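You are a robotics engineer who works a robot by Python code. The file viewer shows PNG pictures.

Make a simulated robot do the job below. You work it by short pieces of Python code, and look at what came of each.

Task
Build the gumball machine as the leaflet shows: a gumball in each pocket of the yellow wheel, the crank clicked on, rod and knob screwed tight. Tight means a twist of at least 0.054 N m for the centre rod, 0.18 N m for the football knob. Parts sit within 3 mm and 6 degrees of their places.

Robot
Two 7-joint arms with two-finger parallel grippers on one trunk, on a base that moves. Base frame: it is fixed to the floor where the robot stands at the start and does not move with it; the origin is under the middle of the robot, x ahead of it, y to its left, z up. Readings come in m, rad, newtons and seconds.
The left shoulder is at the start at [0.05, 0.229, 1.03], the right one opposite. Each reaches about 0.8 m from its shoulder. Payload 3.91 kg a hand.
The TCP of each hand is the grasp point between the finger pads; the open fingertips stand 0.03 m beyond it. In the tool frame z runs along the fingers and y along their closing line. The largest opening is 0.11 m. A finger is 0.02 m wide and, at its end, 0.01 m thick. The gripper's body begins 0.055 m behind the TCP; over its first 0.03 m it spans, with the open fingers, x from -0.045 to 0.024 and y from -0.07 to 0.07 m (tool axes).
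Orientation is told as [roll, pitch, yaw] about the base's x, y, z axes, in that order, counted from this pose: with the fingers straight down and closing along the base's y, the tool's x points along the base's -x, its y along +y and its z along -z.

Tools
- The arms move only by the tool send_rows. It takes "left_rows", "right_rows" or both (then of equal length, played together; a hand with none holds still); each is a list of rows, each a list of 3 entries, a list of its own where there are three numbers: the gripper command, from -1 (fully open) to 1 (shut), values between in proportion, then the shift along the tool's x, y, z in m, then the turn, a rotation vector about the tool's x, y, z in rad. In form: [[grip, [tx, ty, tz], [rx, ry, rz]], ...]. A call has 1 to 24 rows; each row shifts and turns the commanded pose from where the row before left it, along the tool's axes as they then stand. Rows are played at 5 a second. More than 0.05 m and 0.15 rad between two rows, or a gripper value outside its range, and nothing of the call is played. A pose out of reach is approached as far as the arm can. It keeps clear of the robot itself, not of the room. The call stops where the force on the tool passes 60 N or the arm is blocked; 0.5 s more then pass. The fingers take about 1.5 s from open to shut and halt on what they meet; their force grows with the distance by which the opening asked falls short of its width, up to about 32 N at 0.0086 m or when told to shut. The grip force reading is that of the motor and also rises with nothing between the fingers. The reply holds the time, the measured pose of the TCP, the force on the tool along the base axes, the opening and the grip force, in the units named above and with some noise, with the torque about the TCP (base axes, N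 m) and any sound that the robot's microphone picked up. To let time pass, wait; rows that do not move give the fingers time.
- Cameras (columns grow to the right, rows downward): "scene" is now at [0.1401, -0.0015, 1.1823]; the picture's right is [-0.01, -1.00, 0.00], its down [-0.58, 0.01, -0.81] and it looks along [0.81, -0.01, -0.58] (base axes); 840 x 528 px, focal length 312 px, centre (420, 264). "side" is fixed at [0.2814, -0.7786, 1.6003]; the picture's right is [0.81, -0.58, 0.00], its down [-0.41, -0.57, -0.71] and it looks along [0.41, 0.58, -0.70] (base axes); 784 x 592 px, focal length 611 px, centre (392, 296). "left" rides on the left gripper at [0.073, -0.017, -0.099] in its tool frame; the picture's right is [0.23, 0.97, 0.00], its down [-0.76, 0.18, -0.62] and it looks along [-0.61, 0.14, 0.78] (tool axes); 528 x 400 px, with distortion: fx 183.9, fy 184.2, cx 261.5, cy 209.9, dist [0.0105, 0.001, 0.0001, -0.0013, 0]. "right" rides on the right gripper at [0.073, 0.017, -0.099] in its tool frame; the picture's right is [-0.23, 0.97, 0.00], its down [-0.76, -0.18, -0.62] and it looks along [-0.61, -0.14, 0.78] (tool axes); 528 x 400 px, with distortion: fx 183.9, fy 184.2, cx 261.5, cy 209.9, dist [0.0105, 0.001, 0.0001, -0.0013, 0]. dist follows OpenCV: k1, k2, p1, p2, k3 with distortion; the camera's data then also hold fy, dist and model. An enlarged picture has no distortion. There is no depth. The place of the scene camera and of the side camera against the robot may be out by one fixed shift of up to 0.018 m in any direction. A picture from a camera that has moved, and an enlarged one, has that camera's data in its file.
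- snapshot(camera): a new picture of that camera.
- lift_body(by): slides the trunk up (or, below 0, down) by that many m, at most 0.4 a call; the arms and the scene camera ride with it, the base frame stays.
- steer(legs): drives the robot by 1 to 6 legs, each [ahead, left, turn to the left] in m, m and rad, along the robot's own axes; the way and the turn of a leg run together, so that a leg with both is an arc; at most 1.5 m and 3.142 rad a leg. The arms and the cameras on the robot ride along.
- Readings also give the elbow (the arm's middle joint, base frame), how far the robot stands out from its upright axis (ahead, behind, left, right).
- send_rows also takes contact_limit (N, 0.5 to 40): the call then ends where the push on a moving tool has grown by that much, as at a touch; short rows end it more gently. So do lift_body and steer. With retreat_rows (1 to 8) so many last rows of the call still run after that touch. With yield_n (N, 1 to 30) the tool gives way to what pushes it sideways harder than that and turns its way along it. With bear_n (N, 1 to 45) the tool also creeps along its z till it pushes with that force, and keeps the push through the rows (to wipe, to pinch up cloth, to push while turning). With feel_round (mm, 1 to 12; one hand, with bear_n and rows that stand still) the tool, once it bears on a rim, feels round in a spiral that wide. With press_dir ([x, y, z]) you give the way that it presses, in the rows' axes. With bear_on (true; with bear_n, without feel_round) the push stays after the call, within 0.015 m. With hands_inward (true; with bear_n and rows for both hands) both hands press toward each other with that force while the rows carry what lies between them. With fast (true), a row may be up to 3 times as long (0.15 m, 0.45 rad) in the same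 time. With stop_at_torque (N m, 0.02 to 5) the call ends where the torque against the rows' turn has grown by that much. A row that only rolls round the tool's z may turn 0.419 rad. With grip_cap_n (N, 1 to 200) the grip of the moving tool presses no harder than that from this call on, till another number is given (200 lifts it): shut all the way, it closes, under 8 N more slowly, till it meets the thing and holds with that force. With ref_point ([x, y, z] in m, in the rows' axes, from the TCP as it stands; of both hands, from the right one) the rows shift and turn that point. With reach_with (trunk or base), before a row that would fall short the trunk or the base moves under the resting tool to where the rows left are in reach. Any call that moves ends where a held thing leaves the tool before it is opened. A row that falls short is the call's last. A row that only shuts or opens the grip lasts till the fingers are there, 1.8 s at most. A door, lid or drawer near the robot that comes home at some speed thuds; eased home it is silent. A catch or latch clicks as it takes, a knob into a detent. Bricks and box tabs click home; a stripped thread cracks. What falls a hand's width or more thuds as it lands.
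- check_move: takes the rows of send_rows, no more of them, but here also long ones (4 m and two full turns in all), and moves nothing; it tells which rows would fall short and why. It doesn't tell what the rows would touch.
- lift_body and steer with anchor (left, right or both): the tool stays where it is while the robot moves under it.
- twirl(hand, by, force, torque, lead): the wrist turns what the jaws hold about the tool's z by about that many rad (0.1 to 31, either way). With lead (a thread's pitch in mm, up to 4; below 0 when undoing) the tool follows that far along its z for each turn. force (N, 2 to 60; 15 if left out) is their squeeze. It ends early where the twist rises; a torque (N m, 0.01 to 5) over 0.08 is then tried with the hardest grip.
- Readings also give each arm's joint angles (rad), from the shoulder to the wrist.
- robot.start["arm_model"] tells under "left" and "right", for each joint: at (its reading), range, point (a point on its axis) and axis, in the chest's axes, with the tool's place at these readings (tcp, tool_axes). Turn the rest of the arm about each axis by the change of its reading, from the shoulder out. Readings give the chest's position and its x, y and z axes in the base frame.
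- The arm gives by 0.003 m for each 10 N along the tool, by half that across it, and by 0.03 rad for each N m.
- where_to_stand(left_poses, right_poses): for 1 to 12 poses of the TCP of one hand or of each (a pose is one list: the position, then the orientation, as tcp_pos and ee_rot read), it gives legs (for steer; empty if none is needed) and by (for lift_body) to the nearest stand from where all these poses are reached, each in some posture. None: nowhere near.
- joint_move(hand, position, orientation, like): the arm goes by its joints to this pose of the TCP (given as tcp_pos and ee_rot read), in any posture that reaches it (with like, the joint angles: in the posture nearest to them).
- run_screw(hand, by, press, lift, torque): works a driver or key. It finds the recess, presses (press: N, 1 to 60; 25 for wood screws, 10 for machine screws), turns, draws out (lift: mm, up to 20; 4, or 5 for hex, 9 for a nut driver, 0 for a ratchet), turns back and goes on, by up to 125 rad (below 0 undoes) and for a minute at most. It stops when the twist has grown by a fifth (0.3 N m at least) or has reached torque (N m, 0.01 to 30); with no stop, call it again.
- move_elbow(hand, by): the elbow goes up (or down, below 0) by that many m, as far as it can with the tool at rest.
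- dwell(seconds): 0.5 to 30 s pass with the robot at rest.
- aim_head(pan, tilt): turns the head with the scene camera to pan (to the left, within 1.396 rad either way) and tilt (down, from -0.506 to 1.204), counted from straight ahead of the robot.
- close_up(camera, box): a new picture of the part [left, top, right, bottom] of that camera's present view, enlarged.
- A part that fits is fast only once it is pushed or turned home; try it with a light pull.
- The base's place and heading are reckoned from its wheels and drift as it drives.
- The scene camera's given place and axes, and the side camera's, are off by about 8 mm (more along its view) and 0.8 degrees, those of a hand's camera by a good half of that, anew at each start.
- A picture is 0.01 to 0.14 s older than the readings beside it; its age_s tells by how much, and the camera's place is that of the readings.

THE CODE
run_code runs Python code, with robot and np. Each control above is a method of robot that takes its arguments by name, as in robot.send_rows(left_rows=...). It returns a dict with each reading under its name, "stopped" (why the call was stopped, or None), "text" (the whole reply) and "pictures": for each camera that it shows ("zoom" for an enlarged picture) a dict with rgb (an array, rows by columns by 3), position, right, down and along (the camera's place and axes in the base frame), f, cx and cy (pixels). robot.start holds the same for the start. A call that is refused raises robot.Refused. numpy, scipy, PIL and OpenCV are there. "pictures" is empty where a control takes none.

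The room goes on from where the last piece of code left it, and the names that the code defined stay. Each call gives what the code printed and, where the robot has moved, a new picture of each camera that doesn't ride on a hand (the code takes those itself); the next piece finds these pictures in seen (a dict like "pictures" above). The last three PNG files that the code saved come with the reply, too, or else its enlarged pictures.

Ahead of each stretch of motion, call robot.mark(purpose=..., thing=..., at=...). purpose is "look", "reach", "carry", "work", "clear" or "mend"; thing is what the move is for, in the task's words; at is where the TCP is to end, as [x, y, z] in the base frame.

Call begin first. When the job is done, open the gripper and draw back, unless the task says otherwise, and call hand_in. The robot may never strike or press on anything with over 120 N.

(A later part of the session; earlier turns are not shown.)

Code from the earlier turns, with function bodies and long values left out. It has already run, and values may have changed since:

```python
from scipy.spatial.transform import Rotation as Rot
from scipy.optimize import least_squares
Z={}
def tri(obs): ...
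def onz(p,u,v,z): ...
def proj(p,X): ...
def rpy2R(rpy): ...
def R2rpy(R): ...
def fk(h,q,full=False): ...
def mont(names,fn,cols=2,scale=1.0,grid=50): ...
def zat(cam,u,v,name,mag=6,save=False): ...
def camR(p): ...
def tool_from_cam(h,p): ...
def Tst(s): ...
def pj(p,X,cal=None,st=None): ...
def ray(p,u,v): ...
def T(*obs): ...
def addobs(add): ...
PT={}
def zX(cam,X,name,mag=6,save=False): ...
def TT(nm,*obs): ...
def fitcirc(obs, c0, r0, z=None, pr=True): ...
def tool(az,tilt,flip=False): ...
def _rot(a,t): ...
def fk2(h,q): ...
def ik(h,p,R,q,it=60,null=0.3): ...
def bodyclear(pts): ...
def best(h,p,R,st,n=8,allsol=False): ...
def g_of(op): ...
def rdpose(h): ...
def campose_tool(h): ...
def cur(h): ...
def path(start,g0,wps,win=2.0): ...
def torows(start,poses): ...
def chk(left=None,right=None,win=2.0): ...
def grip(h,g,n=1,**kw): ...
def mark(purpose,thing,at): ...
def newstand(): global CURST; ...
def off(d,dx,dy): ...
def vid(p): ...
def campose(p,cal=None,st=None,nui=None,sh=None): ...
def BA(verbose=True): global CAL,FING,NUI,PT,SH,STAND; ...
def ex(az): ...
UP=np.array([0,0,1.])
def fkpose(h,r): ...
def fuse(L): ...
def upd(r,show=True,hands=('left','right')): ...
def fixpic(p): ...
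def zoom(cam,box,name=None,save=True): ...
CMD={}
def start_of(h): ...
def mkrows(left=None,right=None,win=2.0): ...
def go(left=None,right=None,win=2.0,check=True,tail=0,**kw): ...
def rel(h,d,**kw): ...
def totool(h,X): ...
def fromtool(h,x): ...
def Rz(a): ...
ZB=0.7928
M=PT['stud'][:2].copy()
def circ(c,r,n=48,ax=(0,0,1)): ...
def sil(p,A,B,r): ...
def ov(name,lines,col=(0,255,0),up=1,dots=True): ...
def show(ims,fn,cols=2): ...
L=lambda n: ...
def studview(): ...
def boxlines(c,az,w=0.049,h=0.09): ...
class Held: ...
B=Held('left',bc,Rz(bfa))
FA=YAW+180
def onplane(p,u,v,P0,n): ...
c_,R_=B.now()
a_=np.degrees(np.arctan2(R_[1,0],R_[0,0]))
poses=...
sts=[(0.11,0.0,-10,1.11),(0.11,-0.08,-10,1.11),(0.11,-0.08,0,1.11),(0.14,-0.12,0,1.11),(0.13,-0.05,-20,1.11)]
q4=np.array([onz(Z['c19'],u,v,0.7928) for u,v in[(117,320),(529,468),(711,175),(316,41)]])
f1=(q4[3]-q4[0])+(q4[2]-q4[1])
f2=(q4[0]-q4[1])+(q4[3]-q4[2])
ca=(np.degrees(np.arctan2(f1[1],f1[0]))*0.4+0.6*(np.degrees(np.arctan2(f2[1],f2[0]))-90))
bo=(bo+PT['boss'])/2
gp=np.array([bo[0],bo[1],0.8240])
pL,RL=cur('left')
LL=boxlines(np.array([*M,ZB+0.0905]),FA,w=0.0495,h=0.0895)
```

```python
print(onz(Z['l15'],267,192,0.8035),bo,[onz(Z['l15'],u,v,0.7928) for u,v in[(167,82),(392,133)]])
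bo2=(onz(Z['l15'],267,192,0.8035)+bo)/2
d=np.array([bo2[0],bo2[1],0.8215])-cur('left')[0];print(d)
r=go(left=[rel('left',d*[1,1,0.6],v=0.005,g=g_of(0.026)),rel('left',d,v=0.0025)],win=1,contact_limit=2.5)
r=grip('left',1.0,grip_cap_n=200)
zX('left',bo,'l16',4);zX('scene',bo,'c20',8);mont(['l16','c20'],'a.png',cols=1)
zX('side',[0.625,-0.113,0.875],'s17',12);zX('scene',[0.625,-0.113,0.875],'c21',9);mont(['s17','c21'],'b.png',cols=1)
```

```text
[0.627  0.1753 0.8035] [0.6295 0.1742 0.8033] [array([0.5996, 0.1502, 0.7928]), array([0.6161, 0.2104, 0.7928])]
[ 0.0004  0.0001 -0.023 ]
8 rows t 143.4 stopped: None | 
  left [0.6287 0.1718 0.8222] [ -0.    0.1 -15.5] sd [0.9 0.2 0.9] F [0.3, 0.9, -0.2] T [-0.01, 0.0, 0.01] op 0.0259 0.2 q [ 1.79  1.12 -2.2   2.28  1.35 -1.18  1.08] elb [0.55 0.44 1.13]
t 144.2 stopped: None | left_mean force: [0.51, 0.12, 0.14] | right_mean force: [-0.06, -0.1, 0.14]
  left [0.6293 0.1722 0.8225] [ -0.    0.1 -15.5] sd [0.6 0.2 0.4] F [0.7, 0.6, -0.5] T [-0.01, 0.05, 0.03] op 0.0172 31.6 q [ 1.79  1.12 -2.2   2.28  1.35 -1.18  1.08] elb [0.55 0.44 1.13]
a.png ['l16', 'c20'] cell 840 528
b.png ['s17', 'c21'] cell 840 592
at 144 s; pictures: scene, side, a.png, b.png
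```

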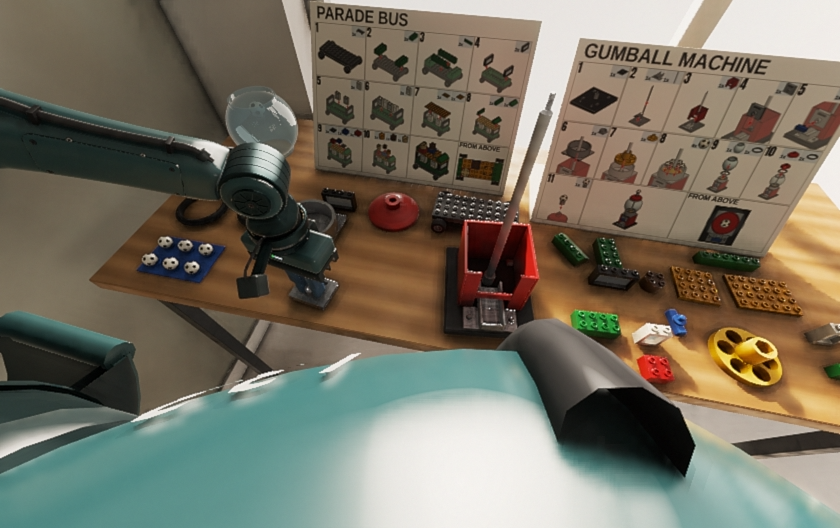

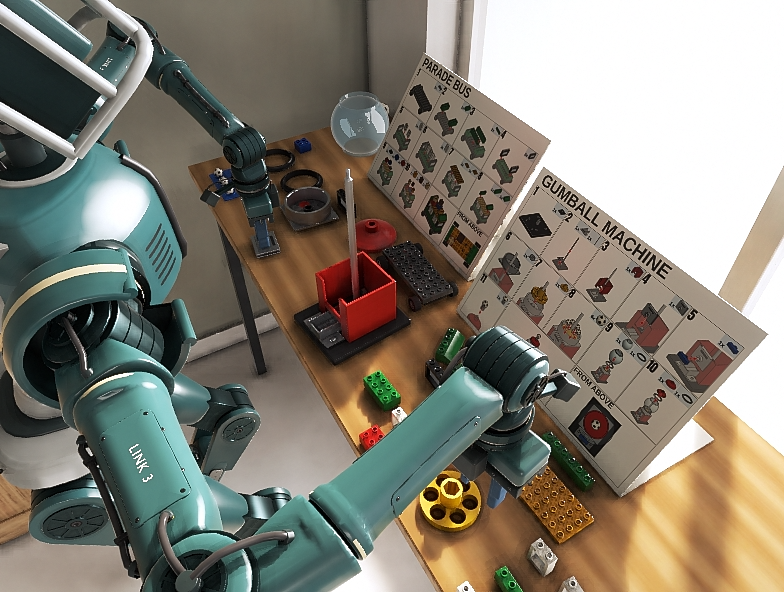

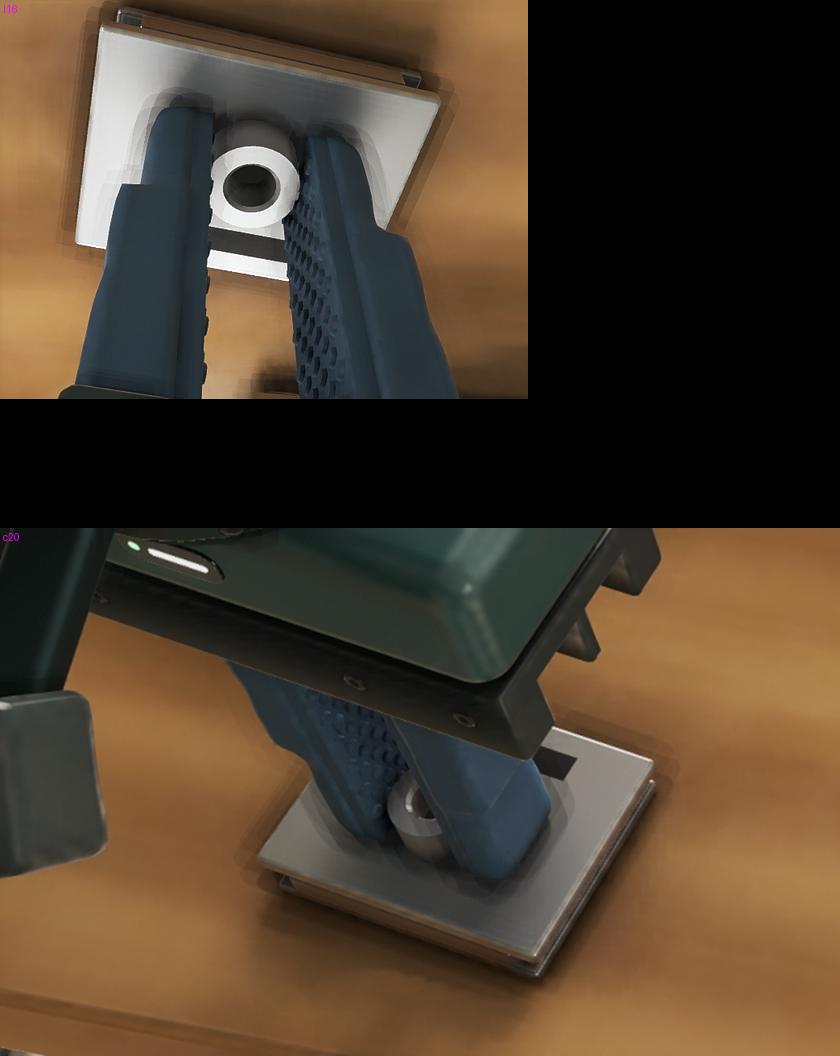

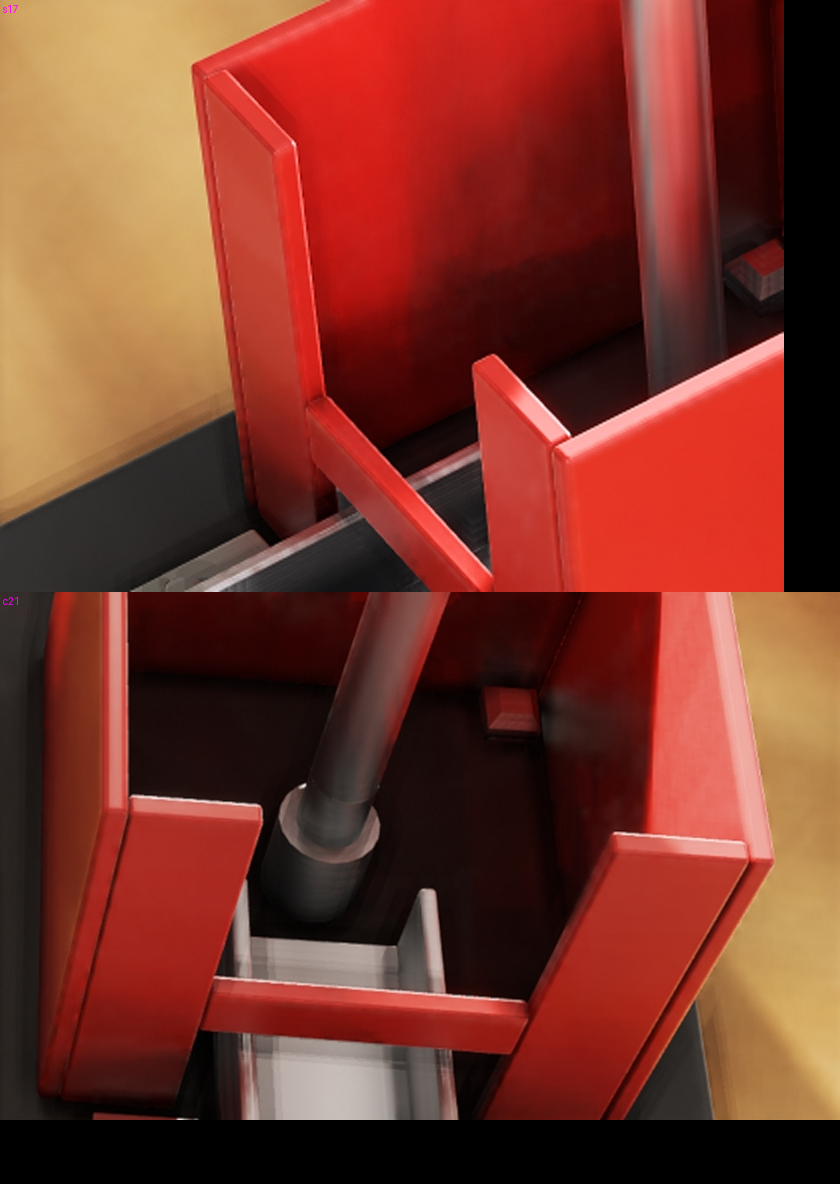

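```python
pLs=TT('postL',('s17',286,144),('c21',262,813-592));pRs=TT('postR',('s17',485,361),('c21',615,841-592));print(np.linalg.norm(pLs-pRs))
def pnp(obs,c0,R0_,prior=None,pr=True):
    # obs: (pic,model point,u,v)
    def res(x):
        R=Rot.from_rotvec(x[3:]).as_matrix()@R0_;r=[]
        for a,m,u,v in obs:
            X=c0+x[:3]+R@np.array(m,float);o,_=campose(Z[a]);r.extend((pj(Z[a],X)-[u,v])*np.linalg.norm(X-o)/Z[a]['f']/0.0003)
        if prior is not None: r.extend(x/np.array(prior))
        return np.array(r)
    s=least_squares(res,np.zeros(6),x_scale=0.001);x=s.x
    if pr: print('pnp d(mm)',(x[:3]*1000).round(1),'rot(deg)',np.degrees(x[3:]).round(1),'res',(res(x)[:2*len(obs)]*0.3).round(1))
    return c0+x[:3],Rot.from_rotvec(x[3:]).as_matrix()@R0_
# plate frame: origin on the face under the boss, x up the plate, y left, z out of the face
PW,PB,PTp=0.0317,-0.0203,0.0285
c0=np.array([0.6295,0.1735,0.7928])
cH,RH=pnp([('l16',(PB,-PW,0),101,25),('l16',(PB,PW,0),441,94),('l16',(PTp,-PW,0),75,244),('l16',(0,0,0.0107),252,187)],c0,Rz(ca),prior=[1,1,1,0.003,0.003,1])
cS,RS=pnp([('c20',(PB,PW,0),257,858-528),('c20',(PB,-PW,0),532,958-528),('c20',(PTp,-PW,0),654,762-528)],c0,Rz(ca),prior=[1,1,0.0003,0.003,0.003,1])
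print(totool('left',cH),totool('left',cS))
CP=Held('left',(cH+cS)/2,RH);print(CP.c,CP.R)
mark('carry','coin plate',[0.585,-0.113,0.857])
pL,RL=cur('left')
r=go(left=[dict(p=pL+UP*0.04,v=0.02),dict(p=[0.64,0.12,0.95],R=tool(-10,20))])
r=robot.steer(legs=[[-0.16,-0.075,0.0]]);newstand();CMD.clear();upd(r);print(r['robot x, y, heading'],r['chest position'])
r=robot.aim_head(pan=0.05,tilt=0.75);upd(r,False)
zX('scene',[0.65,-0.113,0.83],'c22',5);zX('scene',[0.68,-0.52,0.80],'c23',5);mont(['c22','c23'],'a.png',cols=1)
```

```text
postL [ 0.6242 -0.0872  0.8849] [0.3 0.3]
postR [ 0.6242 -0.1398  0.8841] [0. 0.]
0.05258830263997159
pnp d(mm) [-1.6 -1.3 -1.8] rot(deg) [-0.1 -0.   0.9] res [-0.3 -0.1  0.1  0.3  0.3 -0.1 -0.1 -0. ]
pnp d(mm) [-1.1 -2.4 -0.1] rot(deg) [-0.  -0.  -0.3] res [-0.4 -0.   0.   0.1  0.3 -0.1]
[ 0.0012 -0.0004  0.0315] [ 0.0005 -0.0013  0.0298]
[ 0.0009 -0.0009  0.0306] [[-0.9999  0.015   0.0019]
 [ 0.015   0.9999  0.0007]
 [-0.0019  0.0007 -1.    ]]
7 rows t 146.1 stopped: None | 
  left [0.6377 0.1185 0.9493] [  0.2 -20.  -10.2] sd [0.1 0.2 0.8] F [-0.3, 0.6, -1.3] T [-0.02, 0.0, 0.01] op 0.0172 32.2 q [ 2.02  1.06 -1.97  2.51  1.35 -1.35  1.46] elb [0.55 0.42 1.18]
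t 147.8 stopped: None | 
  left [0.469  0.0712 0.9488] [  0.2 -19.9 -10.1] sd [0.6 0.3 0.3] F [0.2, 0.2, -1.1] T [0.02, 0.01, 0.02] op 0.0172 31.8 q [ 2.02  1.06 -1.97  2.51  1.35 -1.35  1.46] elb [0.38 0.38 1.18]
  right [ 0.3918 -0.5989  0.9697] [  -0.    -0.  -174.6] sd [0.5 0.1 0.3] F [-0.3, 0.6, -0.5] T [0.03, -0.01, 0.01] op 0.03 0.1 q [ 1.96  1.5  -1.82  1.8  -1.52  1.7   0.03] elb [ 0.1  -0.62  1.12]
[0.0958, -0.0676, -0.166] [0.0985, -0.0701, 1.1108]
a.png ['c22', 'c23'] cell 840 528
at 149 s; pictures: scene, side, a.png
```

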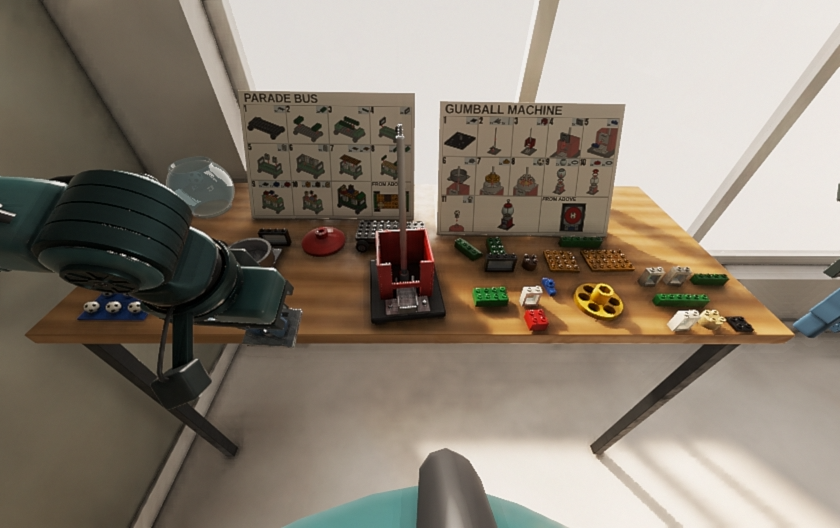

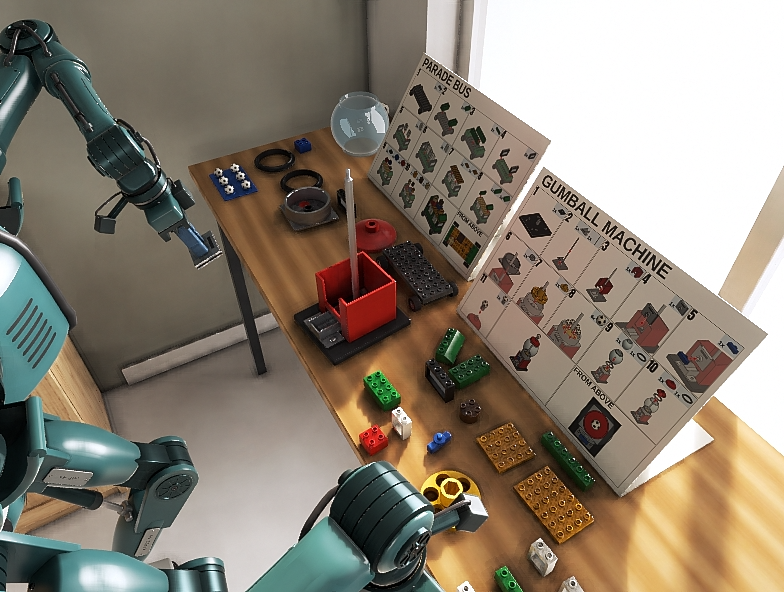

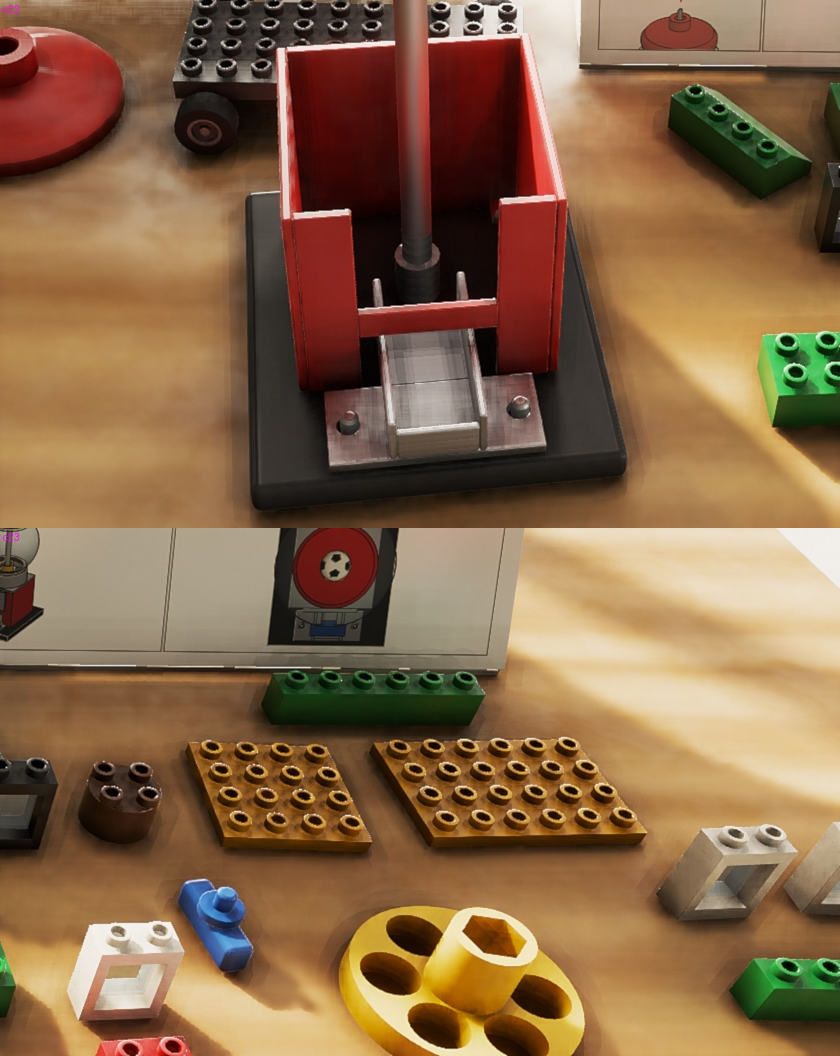

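```python
addobs({'c22':dict(pinL=(348,415),pinR=(521,400),postL=(350,212),postR=(499,200)),'s17':dict(postL=(286,144),postR=(485,361)),'c21':dict(postL=(262,813-592),postR=(615,841-592)),
'c23':off(dict(g6=(465,678),g2=(331,678),oBL=(398,746),oBR=(568,743),oFL=(447,818),oFR=(625,815),peg=(227,893),wheelhub=(496,934)),0,528),
'l6':dict(chuteholeR=(200,143),chuteholeL=(343,176)),'l15':dict(boss=(267,192)),'c19':dict(boss=(380,229)),'l8':dict(stud=(219.5,393.5))})
BA(['pinL','pinR','postL','postR','peg','wheelhub','stud'])
a=zoom('scene',[440,152,510,196],'k1',False);b=zoom('scene',[505,152,575,196],'k2',False);mont(['k1','k2'],'a.png',cols=1)
a=zoom('scene',[555,112,625,156],'k3',False);b=zoom('scene',[545,194,615,238],'k4',False);mont(['k3','k4'],'b.png',cols=1)
```

```text
rms 0.444 fing [ 9.5167  0.632  29.9868] shift [-2.9224  3.639  -8.0108]
scene [  1.1  -4.6  -7.6   3.9   9.4 -10.9] +- [5.2 2.7 2.3 1.8 1.3 1. ]
side [-4.8  3.7  7.2  1.3 -0.  11.1] +- [2.5 1.3 2.1 1.3 2.2 1.2]
left [-3.  -2.9  3.8 -2.4  0.7  0.9] +- [0.5 0.5 0.7 2.  1.6 1.4]
right [-4.4  2.  -5.7  8.  -2.3 -4.6] +- [0.5 0.6 0.7 2.2 1.6 1.4]
stand 1 [ 1.3 -0.4 -0.6] [0.8 0.7 1. ]
stand 2 [ 2.1 -0.5 -0.6] [1.2 1.1 1.5]
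  res ball6 lB [1.2 0.1]
  res peg r5 [-0.1  1.1]
  res fright cF [-0.3 -0.9]
pinL [ 0.6015 -0.0816  0.8023] [0.8 0.5 0.8]
pinR [ 0.6021 -0.1457  0.8023] [0.9 0.5 0.8]
postL [ 0.6246 -0.0871  0.8838] [0.9 0.6 0.9]
postR [ 0.6247 -0.1397  0.8831] [0.9 0.6 0.9]
peg [ 0.626  -0.4046  0.8056] [1.1 0.9 0.9]
wheelhub [ 0.5803 -0.4857  0.8204] [1.1 1.  0.9]
stud [ 0.6729 -0.1131  0.8254] [0.9 0.5 0.9]
a.png ['k1', 'k2'] cell 840 528
b.png ['k3', 'k4'] cell 840 528
at 149 s; pictures: a.png, b.png
```

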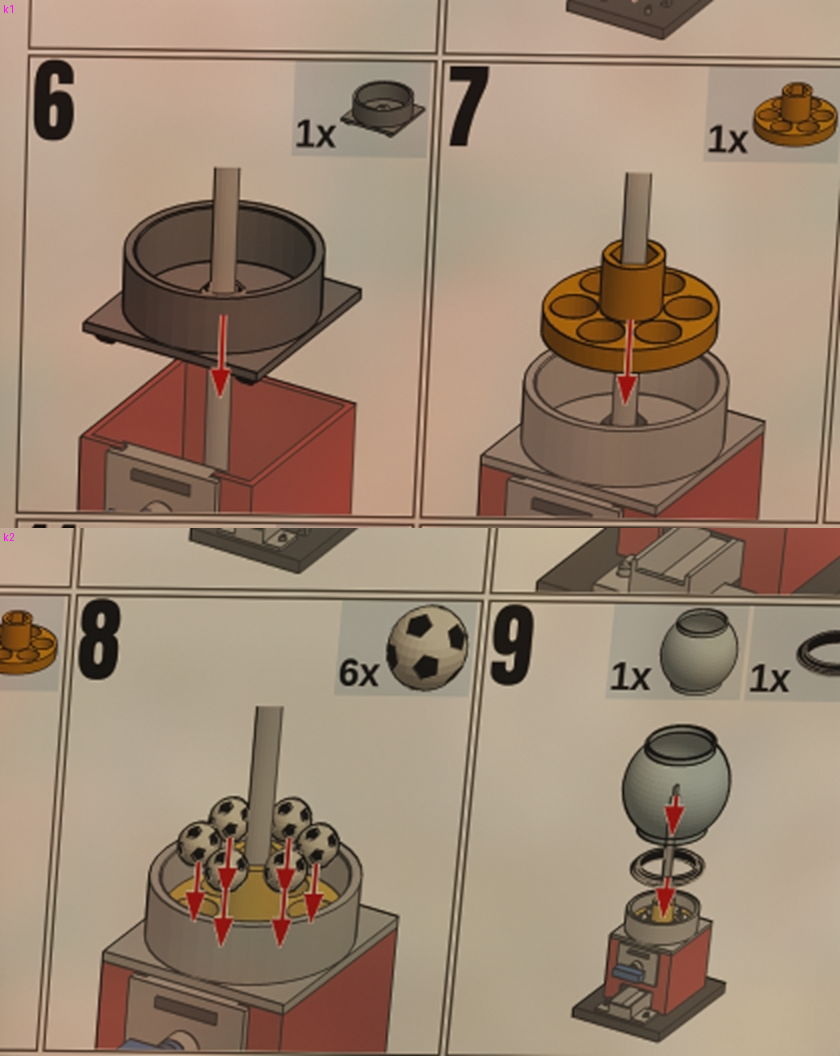

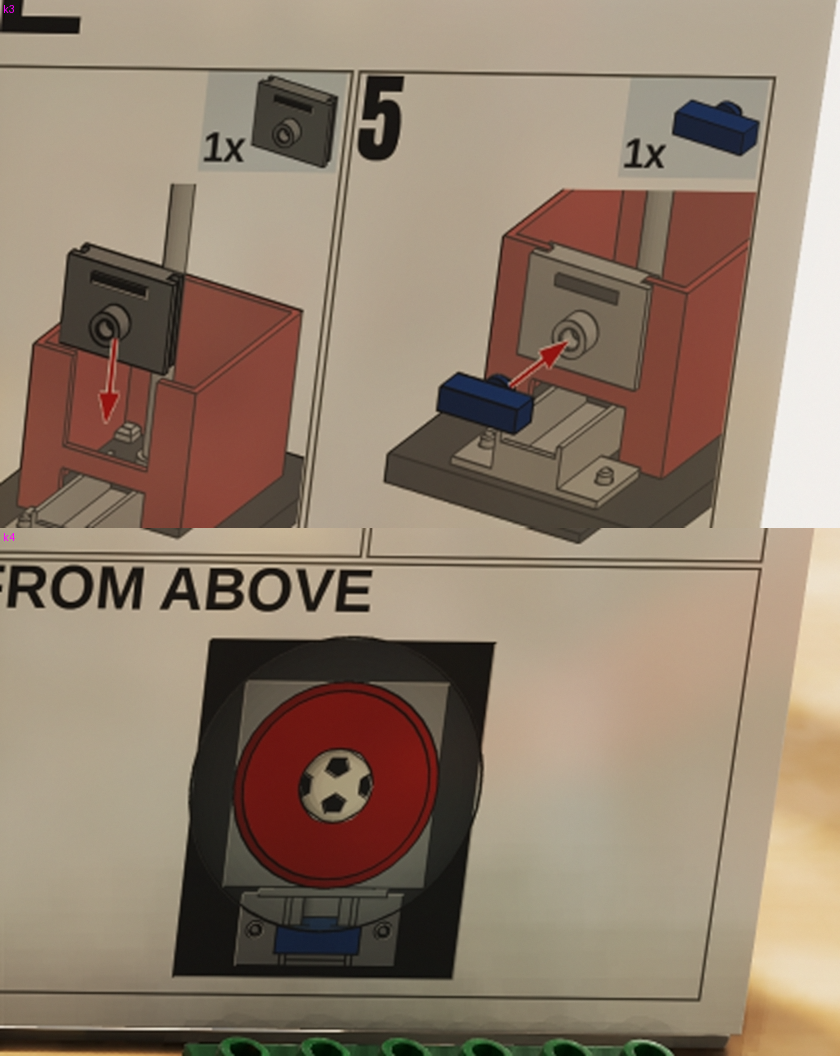

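```python
def refresh():
    pass
M=PT['stud'][:2].copy();ZT=0.780;ZB=0.7925
CP.c[1]=0;CP.R=CP.R@Rz(-0.55)
SL=(PT['postL']+PT['postR'])/2
Rcp=Rz(0.3)@np.array([[0,0,-1],[0,1,0],[1,0,0.]])
o_=SL-0.006*ex(0.3)+UP*(0.0203+0.006);print(SL,o_)
W=[dict(p=[0.53,-0.01,0.97],R=tool(-5,50)),CP.wp(o_+[-0.025,0,0.03],Rcp),CP.wp(o_+UP*0.015,Rcp,v=0.015),CP.wp(o_,Rcp,v=0.01)]
r=go(left=W,tail=1)
def platelines(c,R):
    L=[]
    for z in(0,-0.003,-0.009,-0.012): L.append(np.array([c+R@np.array([x,y,z]) for x,y in[(PB,PW),(PB,-PW),(PTp,-PW),(PTp,PW),(PB,PW)]]))
    return L
c_,R_=CP.now();print(c_,np.degrees(Rot.from_matrix(R_@Rcp.T).as_rotvec()))
zX('side',SL+UP*0.02,'s18',11);zX('scene',SL+UP*0.02,'c24',9);zX('left',SL+UP*0.01,'l17',3)
LL=platelines(o_,Rcp)+[(PT['postL'],(0,255,255)),(PT['postR'],(0,255,255))]
show([ov('s18',LL),ov('c24',LL)],'a.png',cols=1);show([ov('l17',LL,up=1.5)],'b.png',cols=1)
```

```text
[ 0.6246 -0.1134  0.8834] [ 0.6186 -0.1134  0.9097]
16 rows t 152.7 stopped: None | 
  left [ 0.5887 -0.1127  0.9106] [ 55.8 -89.9 -55.5] sd [0.6 0.8 0.2] F [0.3, -0.2, -0.7] T [0.02, 0.05, -0.02] op 0.0172 32.0 q [ 1.63  0.01 -2.34  1.88  0.18 -1.95  2.39] elb [0.49 0.08 1.12]
[ 0.6193 -0.1125  0.9097] [-0.1902 -0.0256 -0.1128]
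a.png cell 840 592
b.png cell 792 598
at 153 s; pictures: scene, side, a.png, b.png
```

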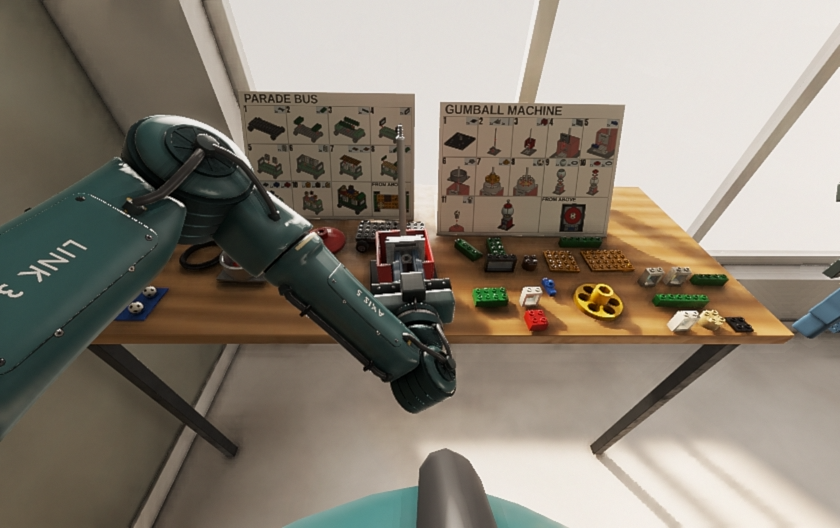

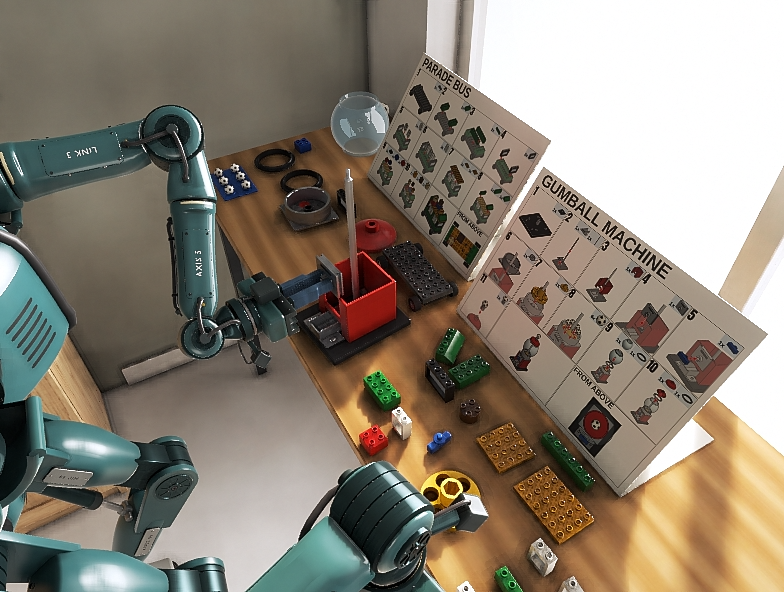

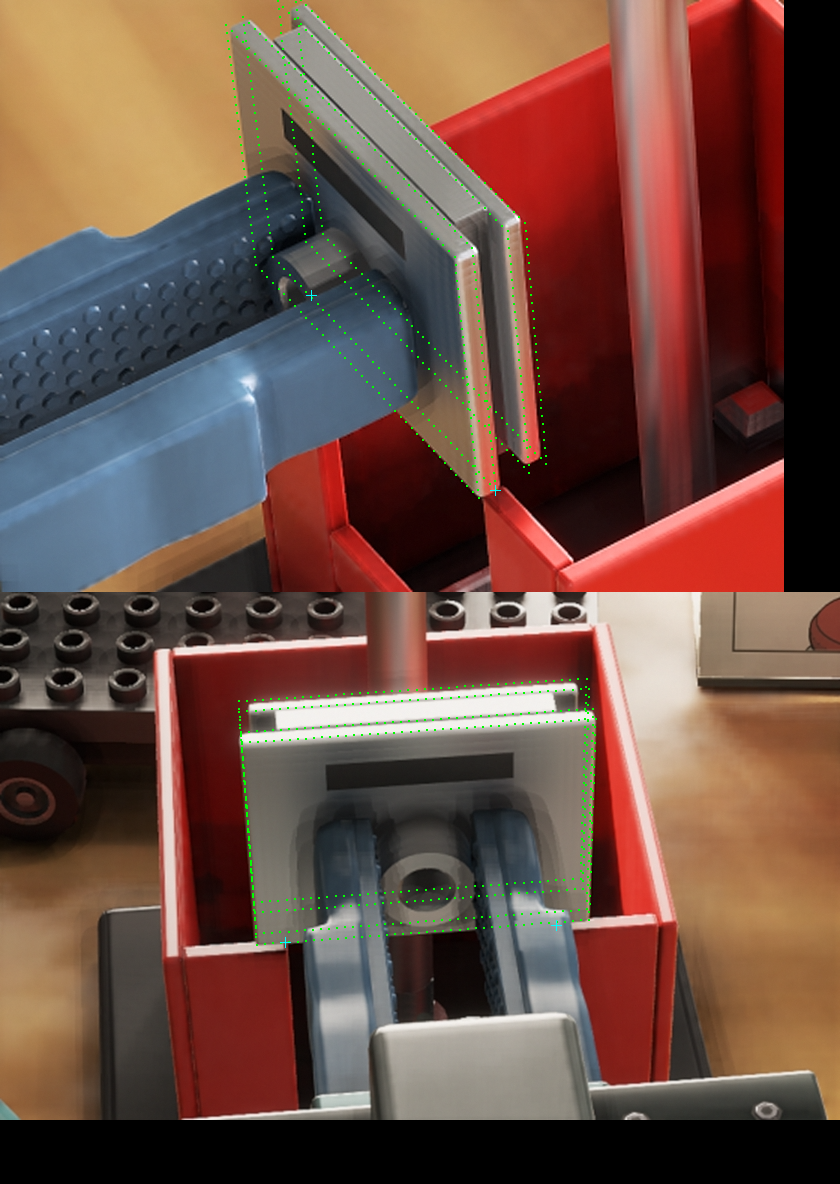

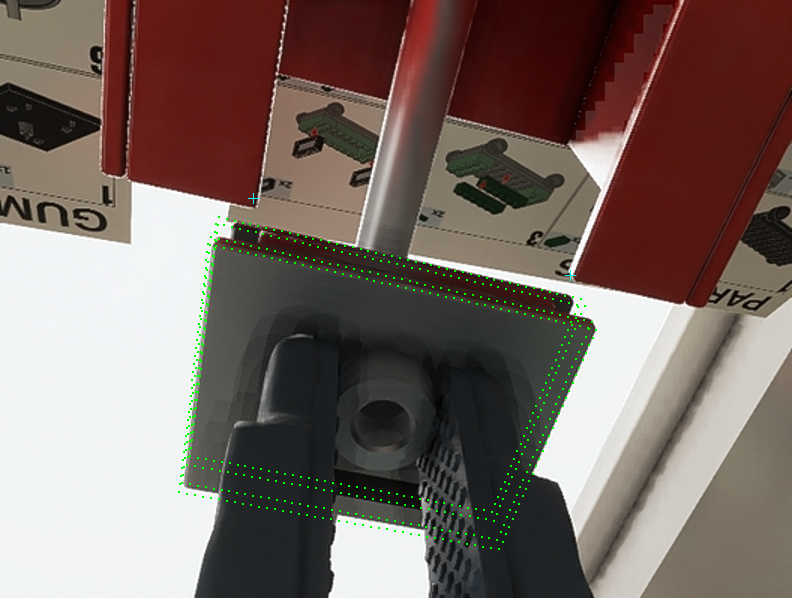

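```python
r=go(left=[rel('left',[0,0,-0.012],v=0.003),rel('left',[0,0,-0.061],v=0.005)],win=1,contact_limit=4)
c_,R_=CP.now();print(c_,np.degrees(Rot.from_matrix(R_@Rcp.T).as_rotvec()))
zX('side',SL-UP*0.015,'s18',11);zX('scene',SL-UP*0.015,'c24',9)
LL=platelines(np.array([o_[0],o_[1],c_[2]]),Rcp)[:1]+[(PT['postL'],(0,255,255)),(PT['postR'],(0,255,255))]
show([ov('s18',LL),ov('c24',LL)],'a.png',cols=1)
```

```text
15 rows t 156.3 stopped: stopped in row 15 (left hand): the force on the tool changed by as much as was asked; the commanded pose now lies on the row's line, as far along as the tool got | stopped in row 15 (left hand): the force on the tool changed by as much as was asked; the commanded pose now lies on the row's line, as far along as the tool got
  left [ 0.5887 -0.1136  0.8548] [ 112.   -89.9 -111.8] sd [0.6 0.7 0.3] F [-0.1, -0.7, -0.1] T [-0.02, 0.03, 0.01] op 0.0172 31.8 q [ 1.38  0.08 -2.26  1.75 -0.09 -1.94  2.26] elb [0.48 0.11 1.04]
[ 0.6194 -0.1135  0.854 ] [-0.2318 -0.141  -0.0963]
a.png cell 840 592
at 156 s; pictures: scene, side, a.png
```

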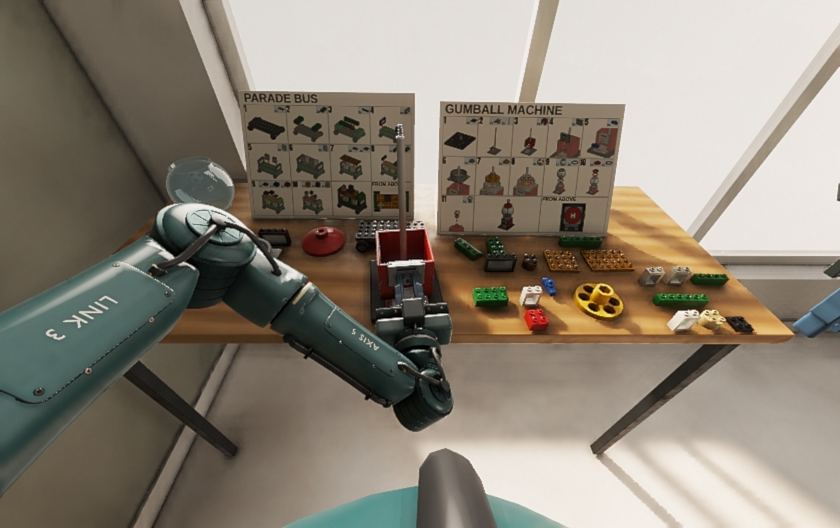

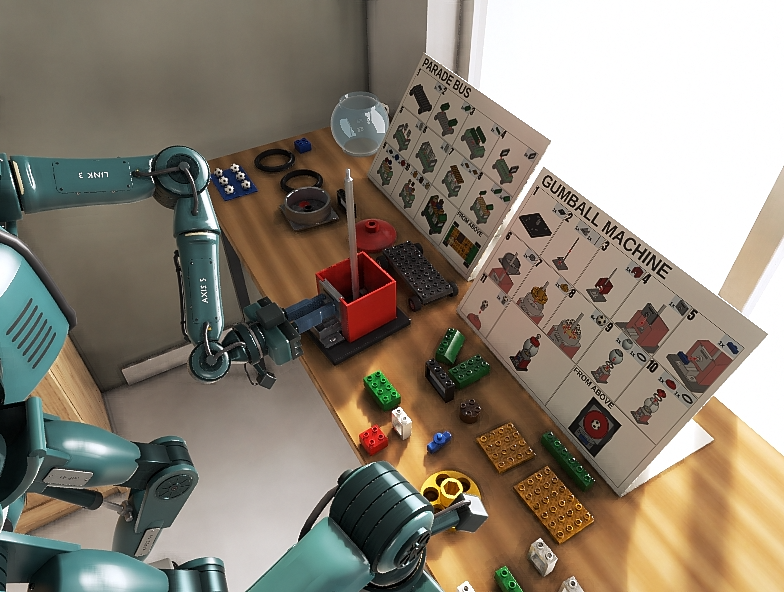

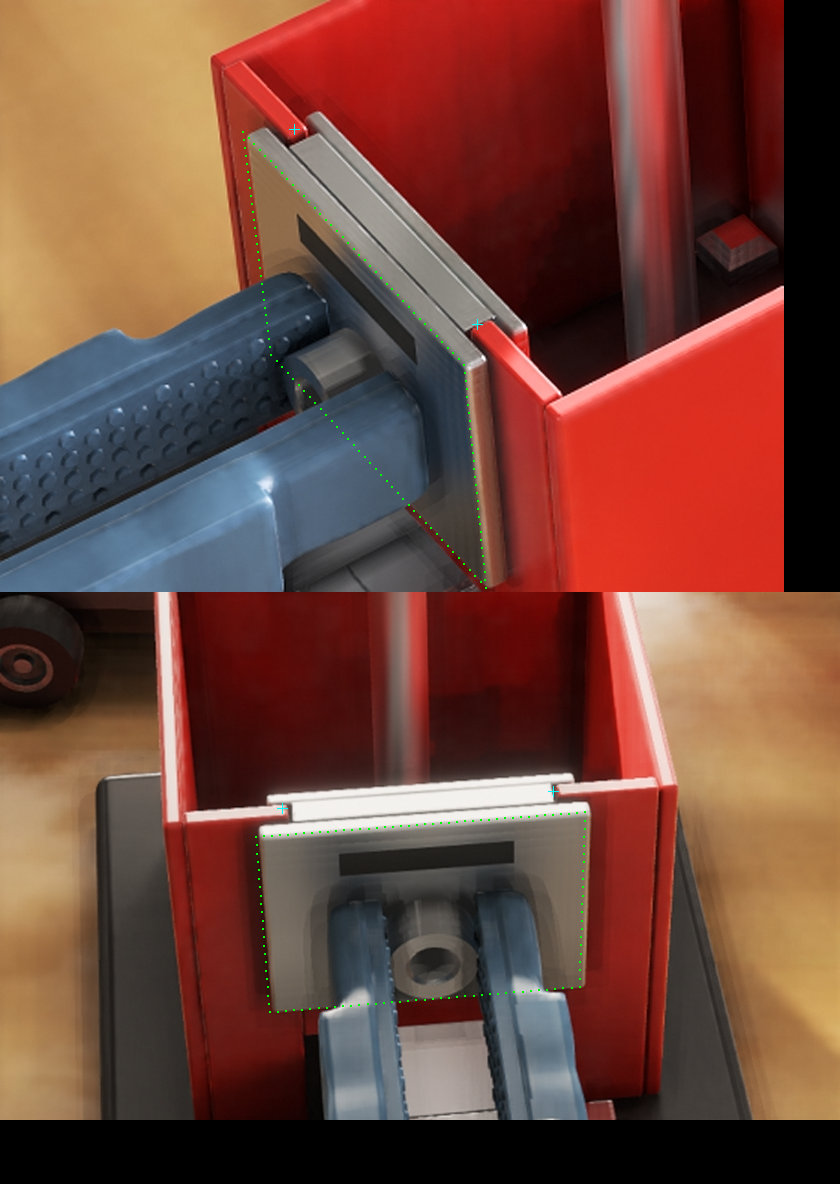

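```python
q4=np.array([onz(Z['s3'],u,v-592,0.7925) for u,v in[(15,1040),(66,1090),(308,905),(255,864)]]);f1=(q4[2]-q4[1])+(q4[3]-q4[0]);ka=np.degrees(np.arctan2(f1[1],f1[0]));print(ka,q4)
pg=PT['peg'].copy();gp=np.array([pg[0],pg[1],pg[2]-0.0072+0.03]);print(gp)
HO=np.array([0.47,-0.135,0.98])
mark('clear','coin plate',cur('left')[0]+[-0.04,0,0])
r=grip('left',g_of(0.03))
pL,RL=cur('left')
mark('reach','crank',gp)
RLh=tool(-100,90)
r=go(left=[dict(p=pL+[-0.035,0,0.003],v=0.02),dict(p=[0.53,-0.09,0.92],R=tool(-35,85),g=g_of(0.06)),dict(p=HO-0.09*RLh[:,2],R=RLh)],
     right=[dict(p=gp+[-0.02,-0.02,0.11],R=tool(ka+180,0),g=g_of(0.022),v=0.03),dict(p=gp+UP*0.06,v=0.03),dict(p=gp+UP*0.02,v=0.02)],tail=1)
zX('right',pg,'r10',4);zX('scene',pg,'c25',8);mont(['r10','c25'],'a.png',cols=1)
zX('side',[0.615,-0.113,0.853],'s19',14);zX('scene',[0.615,-0.113,0.853],'c26',12);mont(['s19','c26'],'b.png',cols=1)
```

```text
3.351756991761836 [[ 0.6056 -0.4011  0.7925]
 [ 0.6063 -0.4104  0.7925]
 [ 0.6475 -0.4077  0.7925]
 [ 0.6459 -0.3991  0.7925]]
[ 0.626  -0.4046  0.8284]
t 156.9 stopped: None | left_mean force: [-0.35, -0.41, 0.18] | right_mean force: [-0.19, 0.11, 0.23]
  left [ 0.5898 -0.1132  0.8551] [ 68.2 -89.9 -68. ] sd [0.8 0.8 0.9] F [-1.7, -0.3, -0.1] T [-0.02, 0.02, -0.02] op 0.03 0.0 q [ 1.38  0.09 -2.26  1.75 -0.09 -1.94  2.26] elb [0.48 0.11 1.04]
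18 rows t 161.9 stopped: None | 
  left [ 0.4845 -0.0472  0.9813] [-33.4 -89.6 -66.8] sd [0.5 0.6 0.9] F [-0.9, 0.1, 0.1] T [0.0, 0.03, 0.01] op 0.0598 0.1 q [ 0.5   0.97 -0.71  2.04 -0.65  0.8   1.76] elb [0.33 0.37 0.95]
  right [ 0.6263 -0.4038  0.8476] [   0.2   -0.  -176.5] sd [0.4 0.5 0.7] F [-0.2, 0.5, -0.9] T [-0.02, -0.02, 0.02] op 0.0226 0.1 q [ 1.58  0.57 -1.84  1.17 -1.46  1.33  0.35] elb [ 0.35 -0.5   1.11]
a.png ['r10', 'c25'] cell 840 528
b.png ['s19', 'c26'] cell 840 592
at 162 s; pictures: scene, side, a.png, b.png
```

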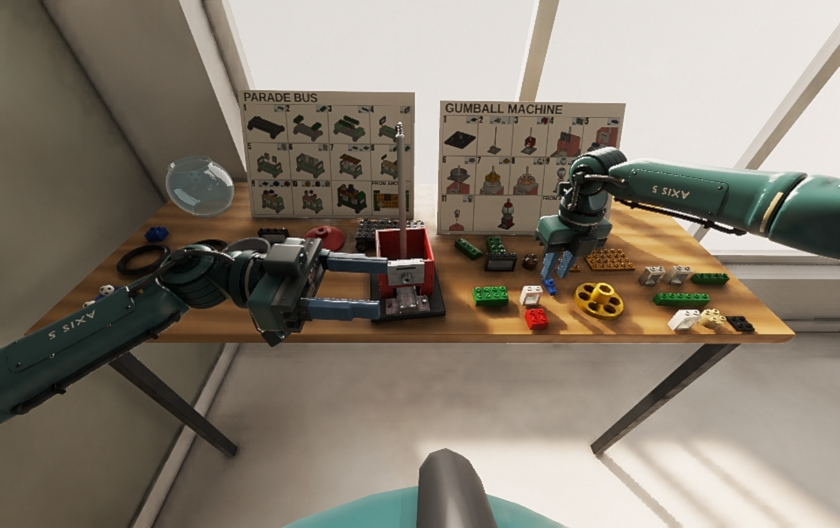

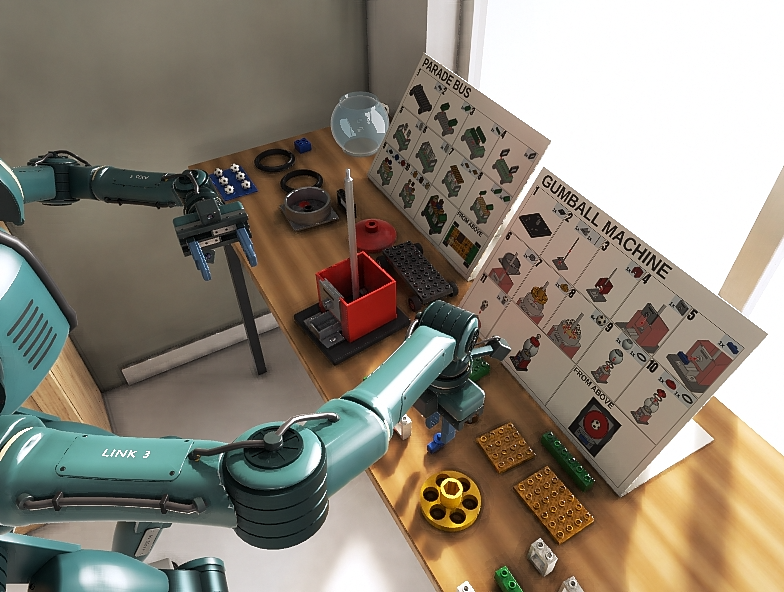

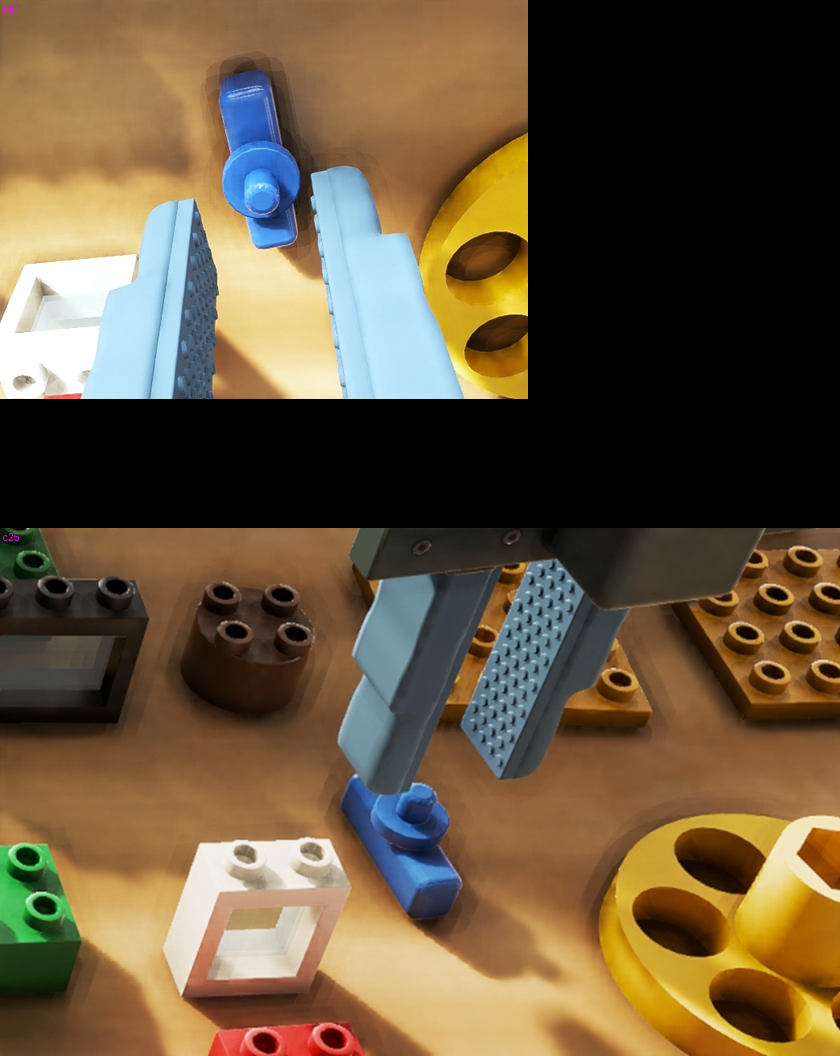

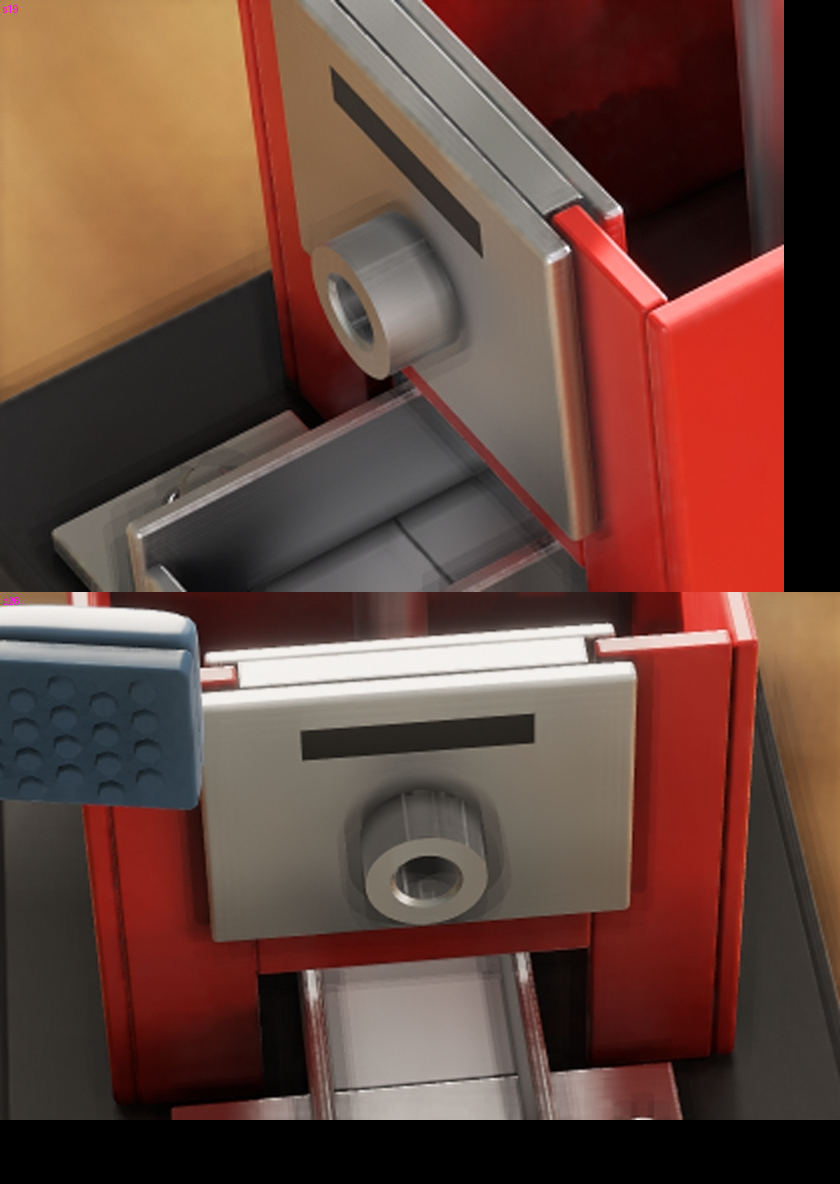

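```python
HOLE=TT('hole',('s19',350,311),('c26',426,880-592))
p1=onz(Z['r10'],262,201,pg[2]);print(p1,pg,onz(Z['r10'],261,180,0.7975))
addobs({'r10':dict(peg=(262,201))})
tg=(p1+pg)/2
d=np.array([tg[0],tg[1],0.8275])-cur('right')[0];print(d)
r=go(right=[rel('right',d*[1,1,0.5],v=0.005,g=g_of(0.016)),rel('right',d,v=0.003)],win=1,contact_limit=2.5)
r=grip('right',1.0,grip_cap_n=20)
zX('right',pg,'r11',5);zX('scene',pg,'c25',10);mont(['r11','c25'],'a.png',cols=1)
```

```text
hole [ 0.6088 -0.1134  0.8544] [0.1 0.1]
[ 0.6262 -0.4047  0.8056] [ 0.626  -0.4046  0.8056] [ 0.6273 -0.4048  0.7975]
[-0.0002 -0.0009 -0.0201]
7 rows t 163.6 stopped: None | 
  right [ 0.6261 -0.4043  0.8281] [   0.2    0.  -176.5] sd [0.2 0.6 0.6] F [-0.1, 0.6, 0.6] T [0.0, -0.04, -0.01] op 0.0165 0.1 q [ 1.54  0.57 -1.85  1.15 -1.48  1.3   0.34] elb [ 0.35 -0.5   1.09]
t 164.6 stopped: None | left_mean force: [-0.1, 0.12, -0.15] | right_mean force: [0.3, 0.1, 0.27]
  right [ 0.626  -0.4044  0.8282] [   0.2    0.  -176.5] sd [0.3 0.6 0.6] F [0.0, 0.4, 0.2] T [0.0, 0.01, 0.0] op 0.0063 24.5 q [ 1.54  0.57 -1.85  1.15 -1.48  1.3   0.34] elb [ 0.35 -0.5   1.09]
a.png ['r11', 'c25'] cell 840 528
at 165 s; pictures: scene, side, a.png
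```

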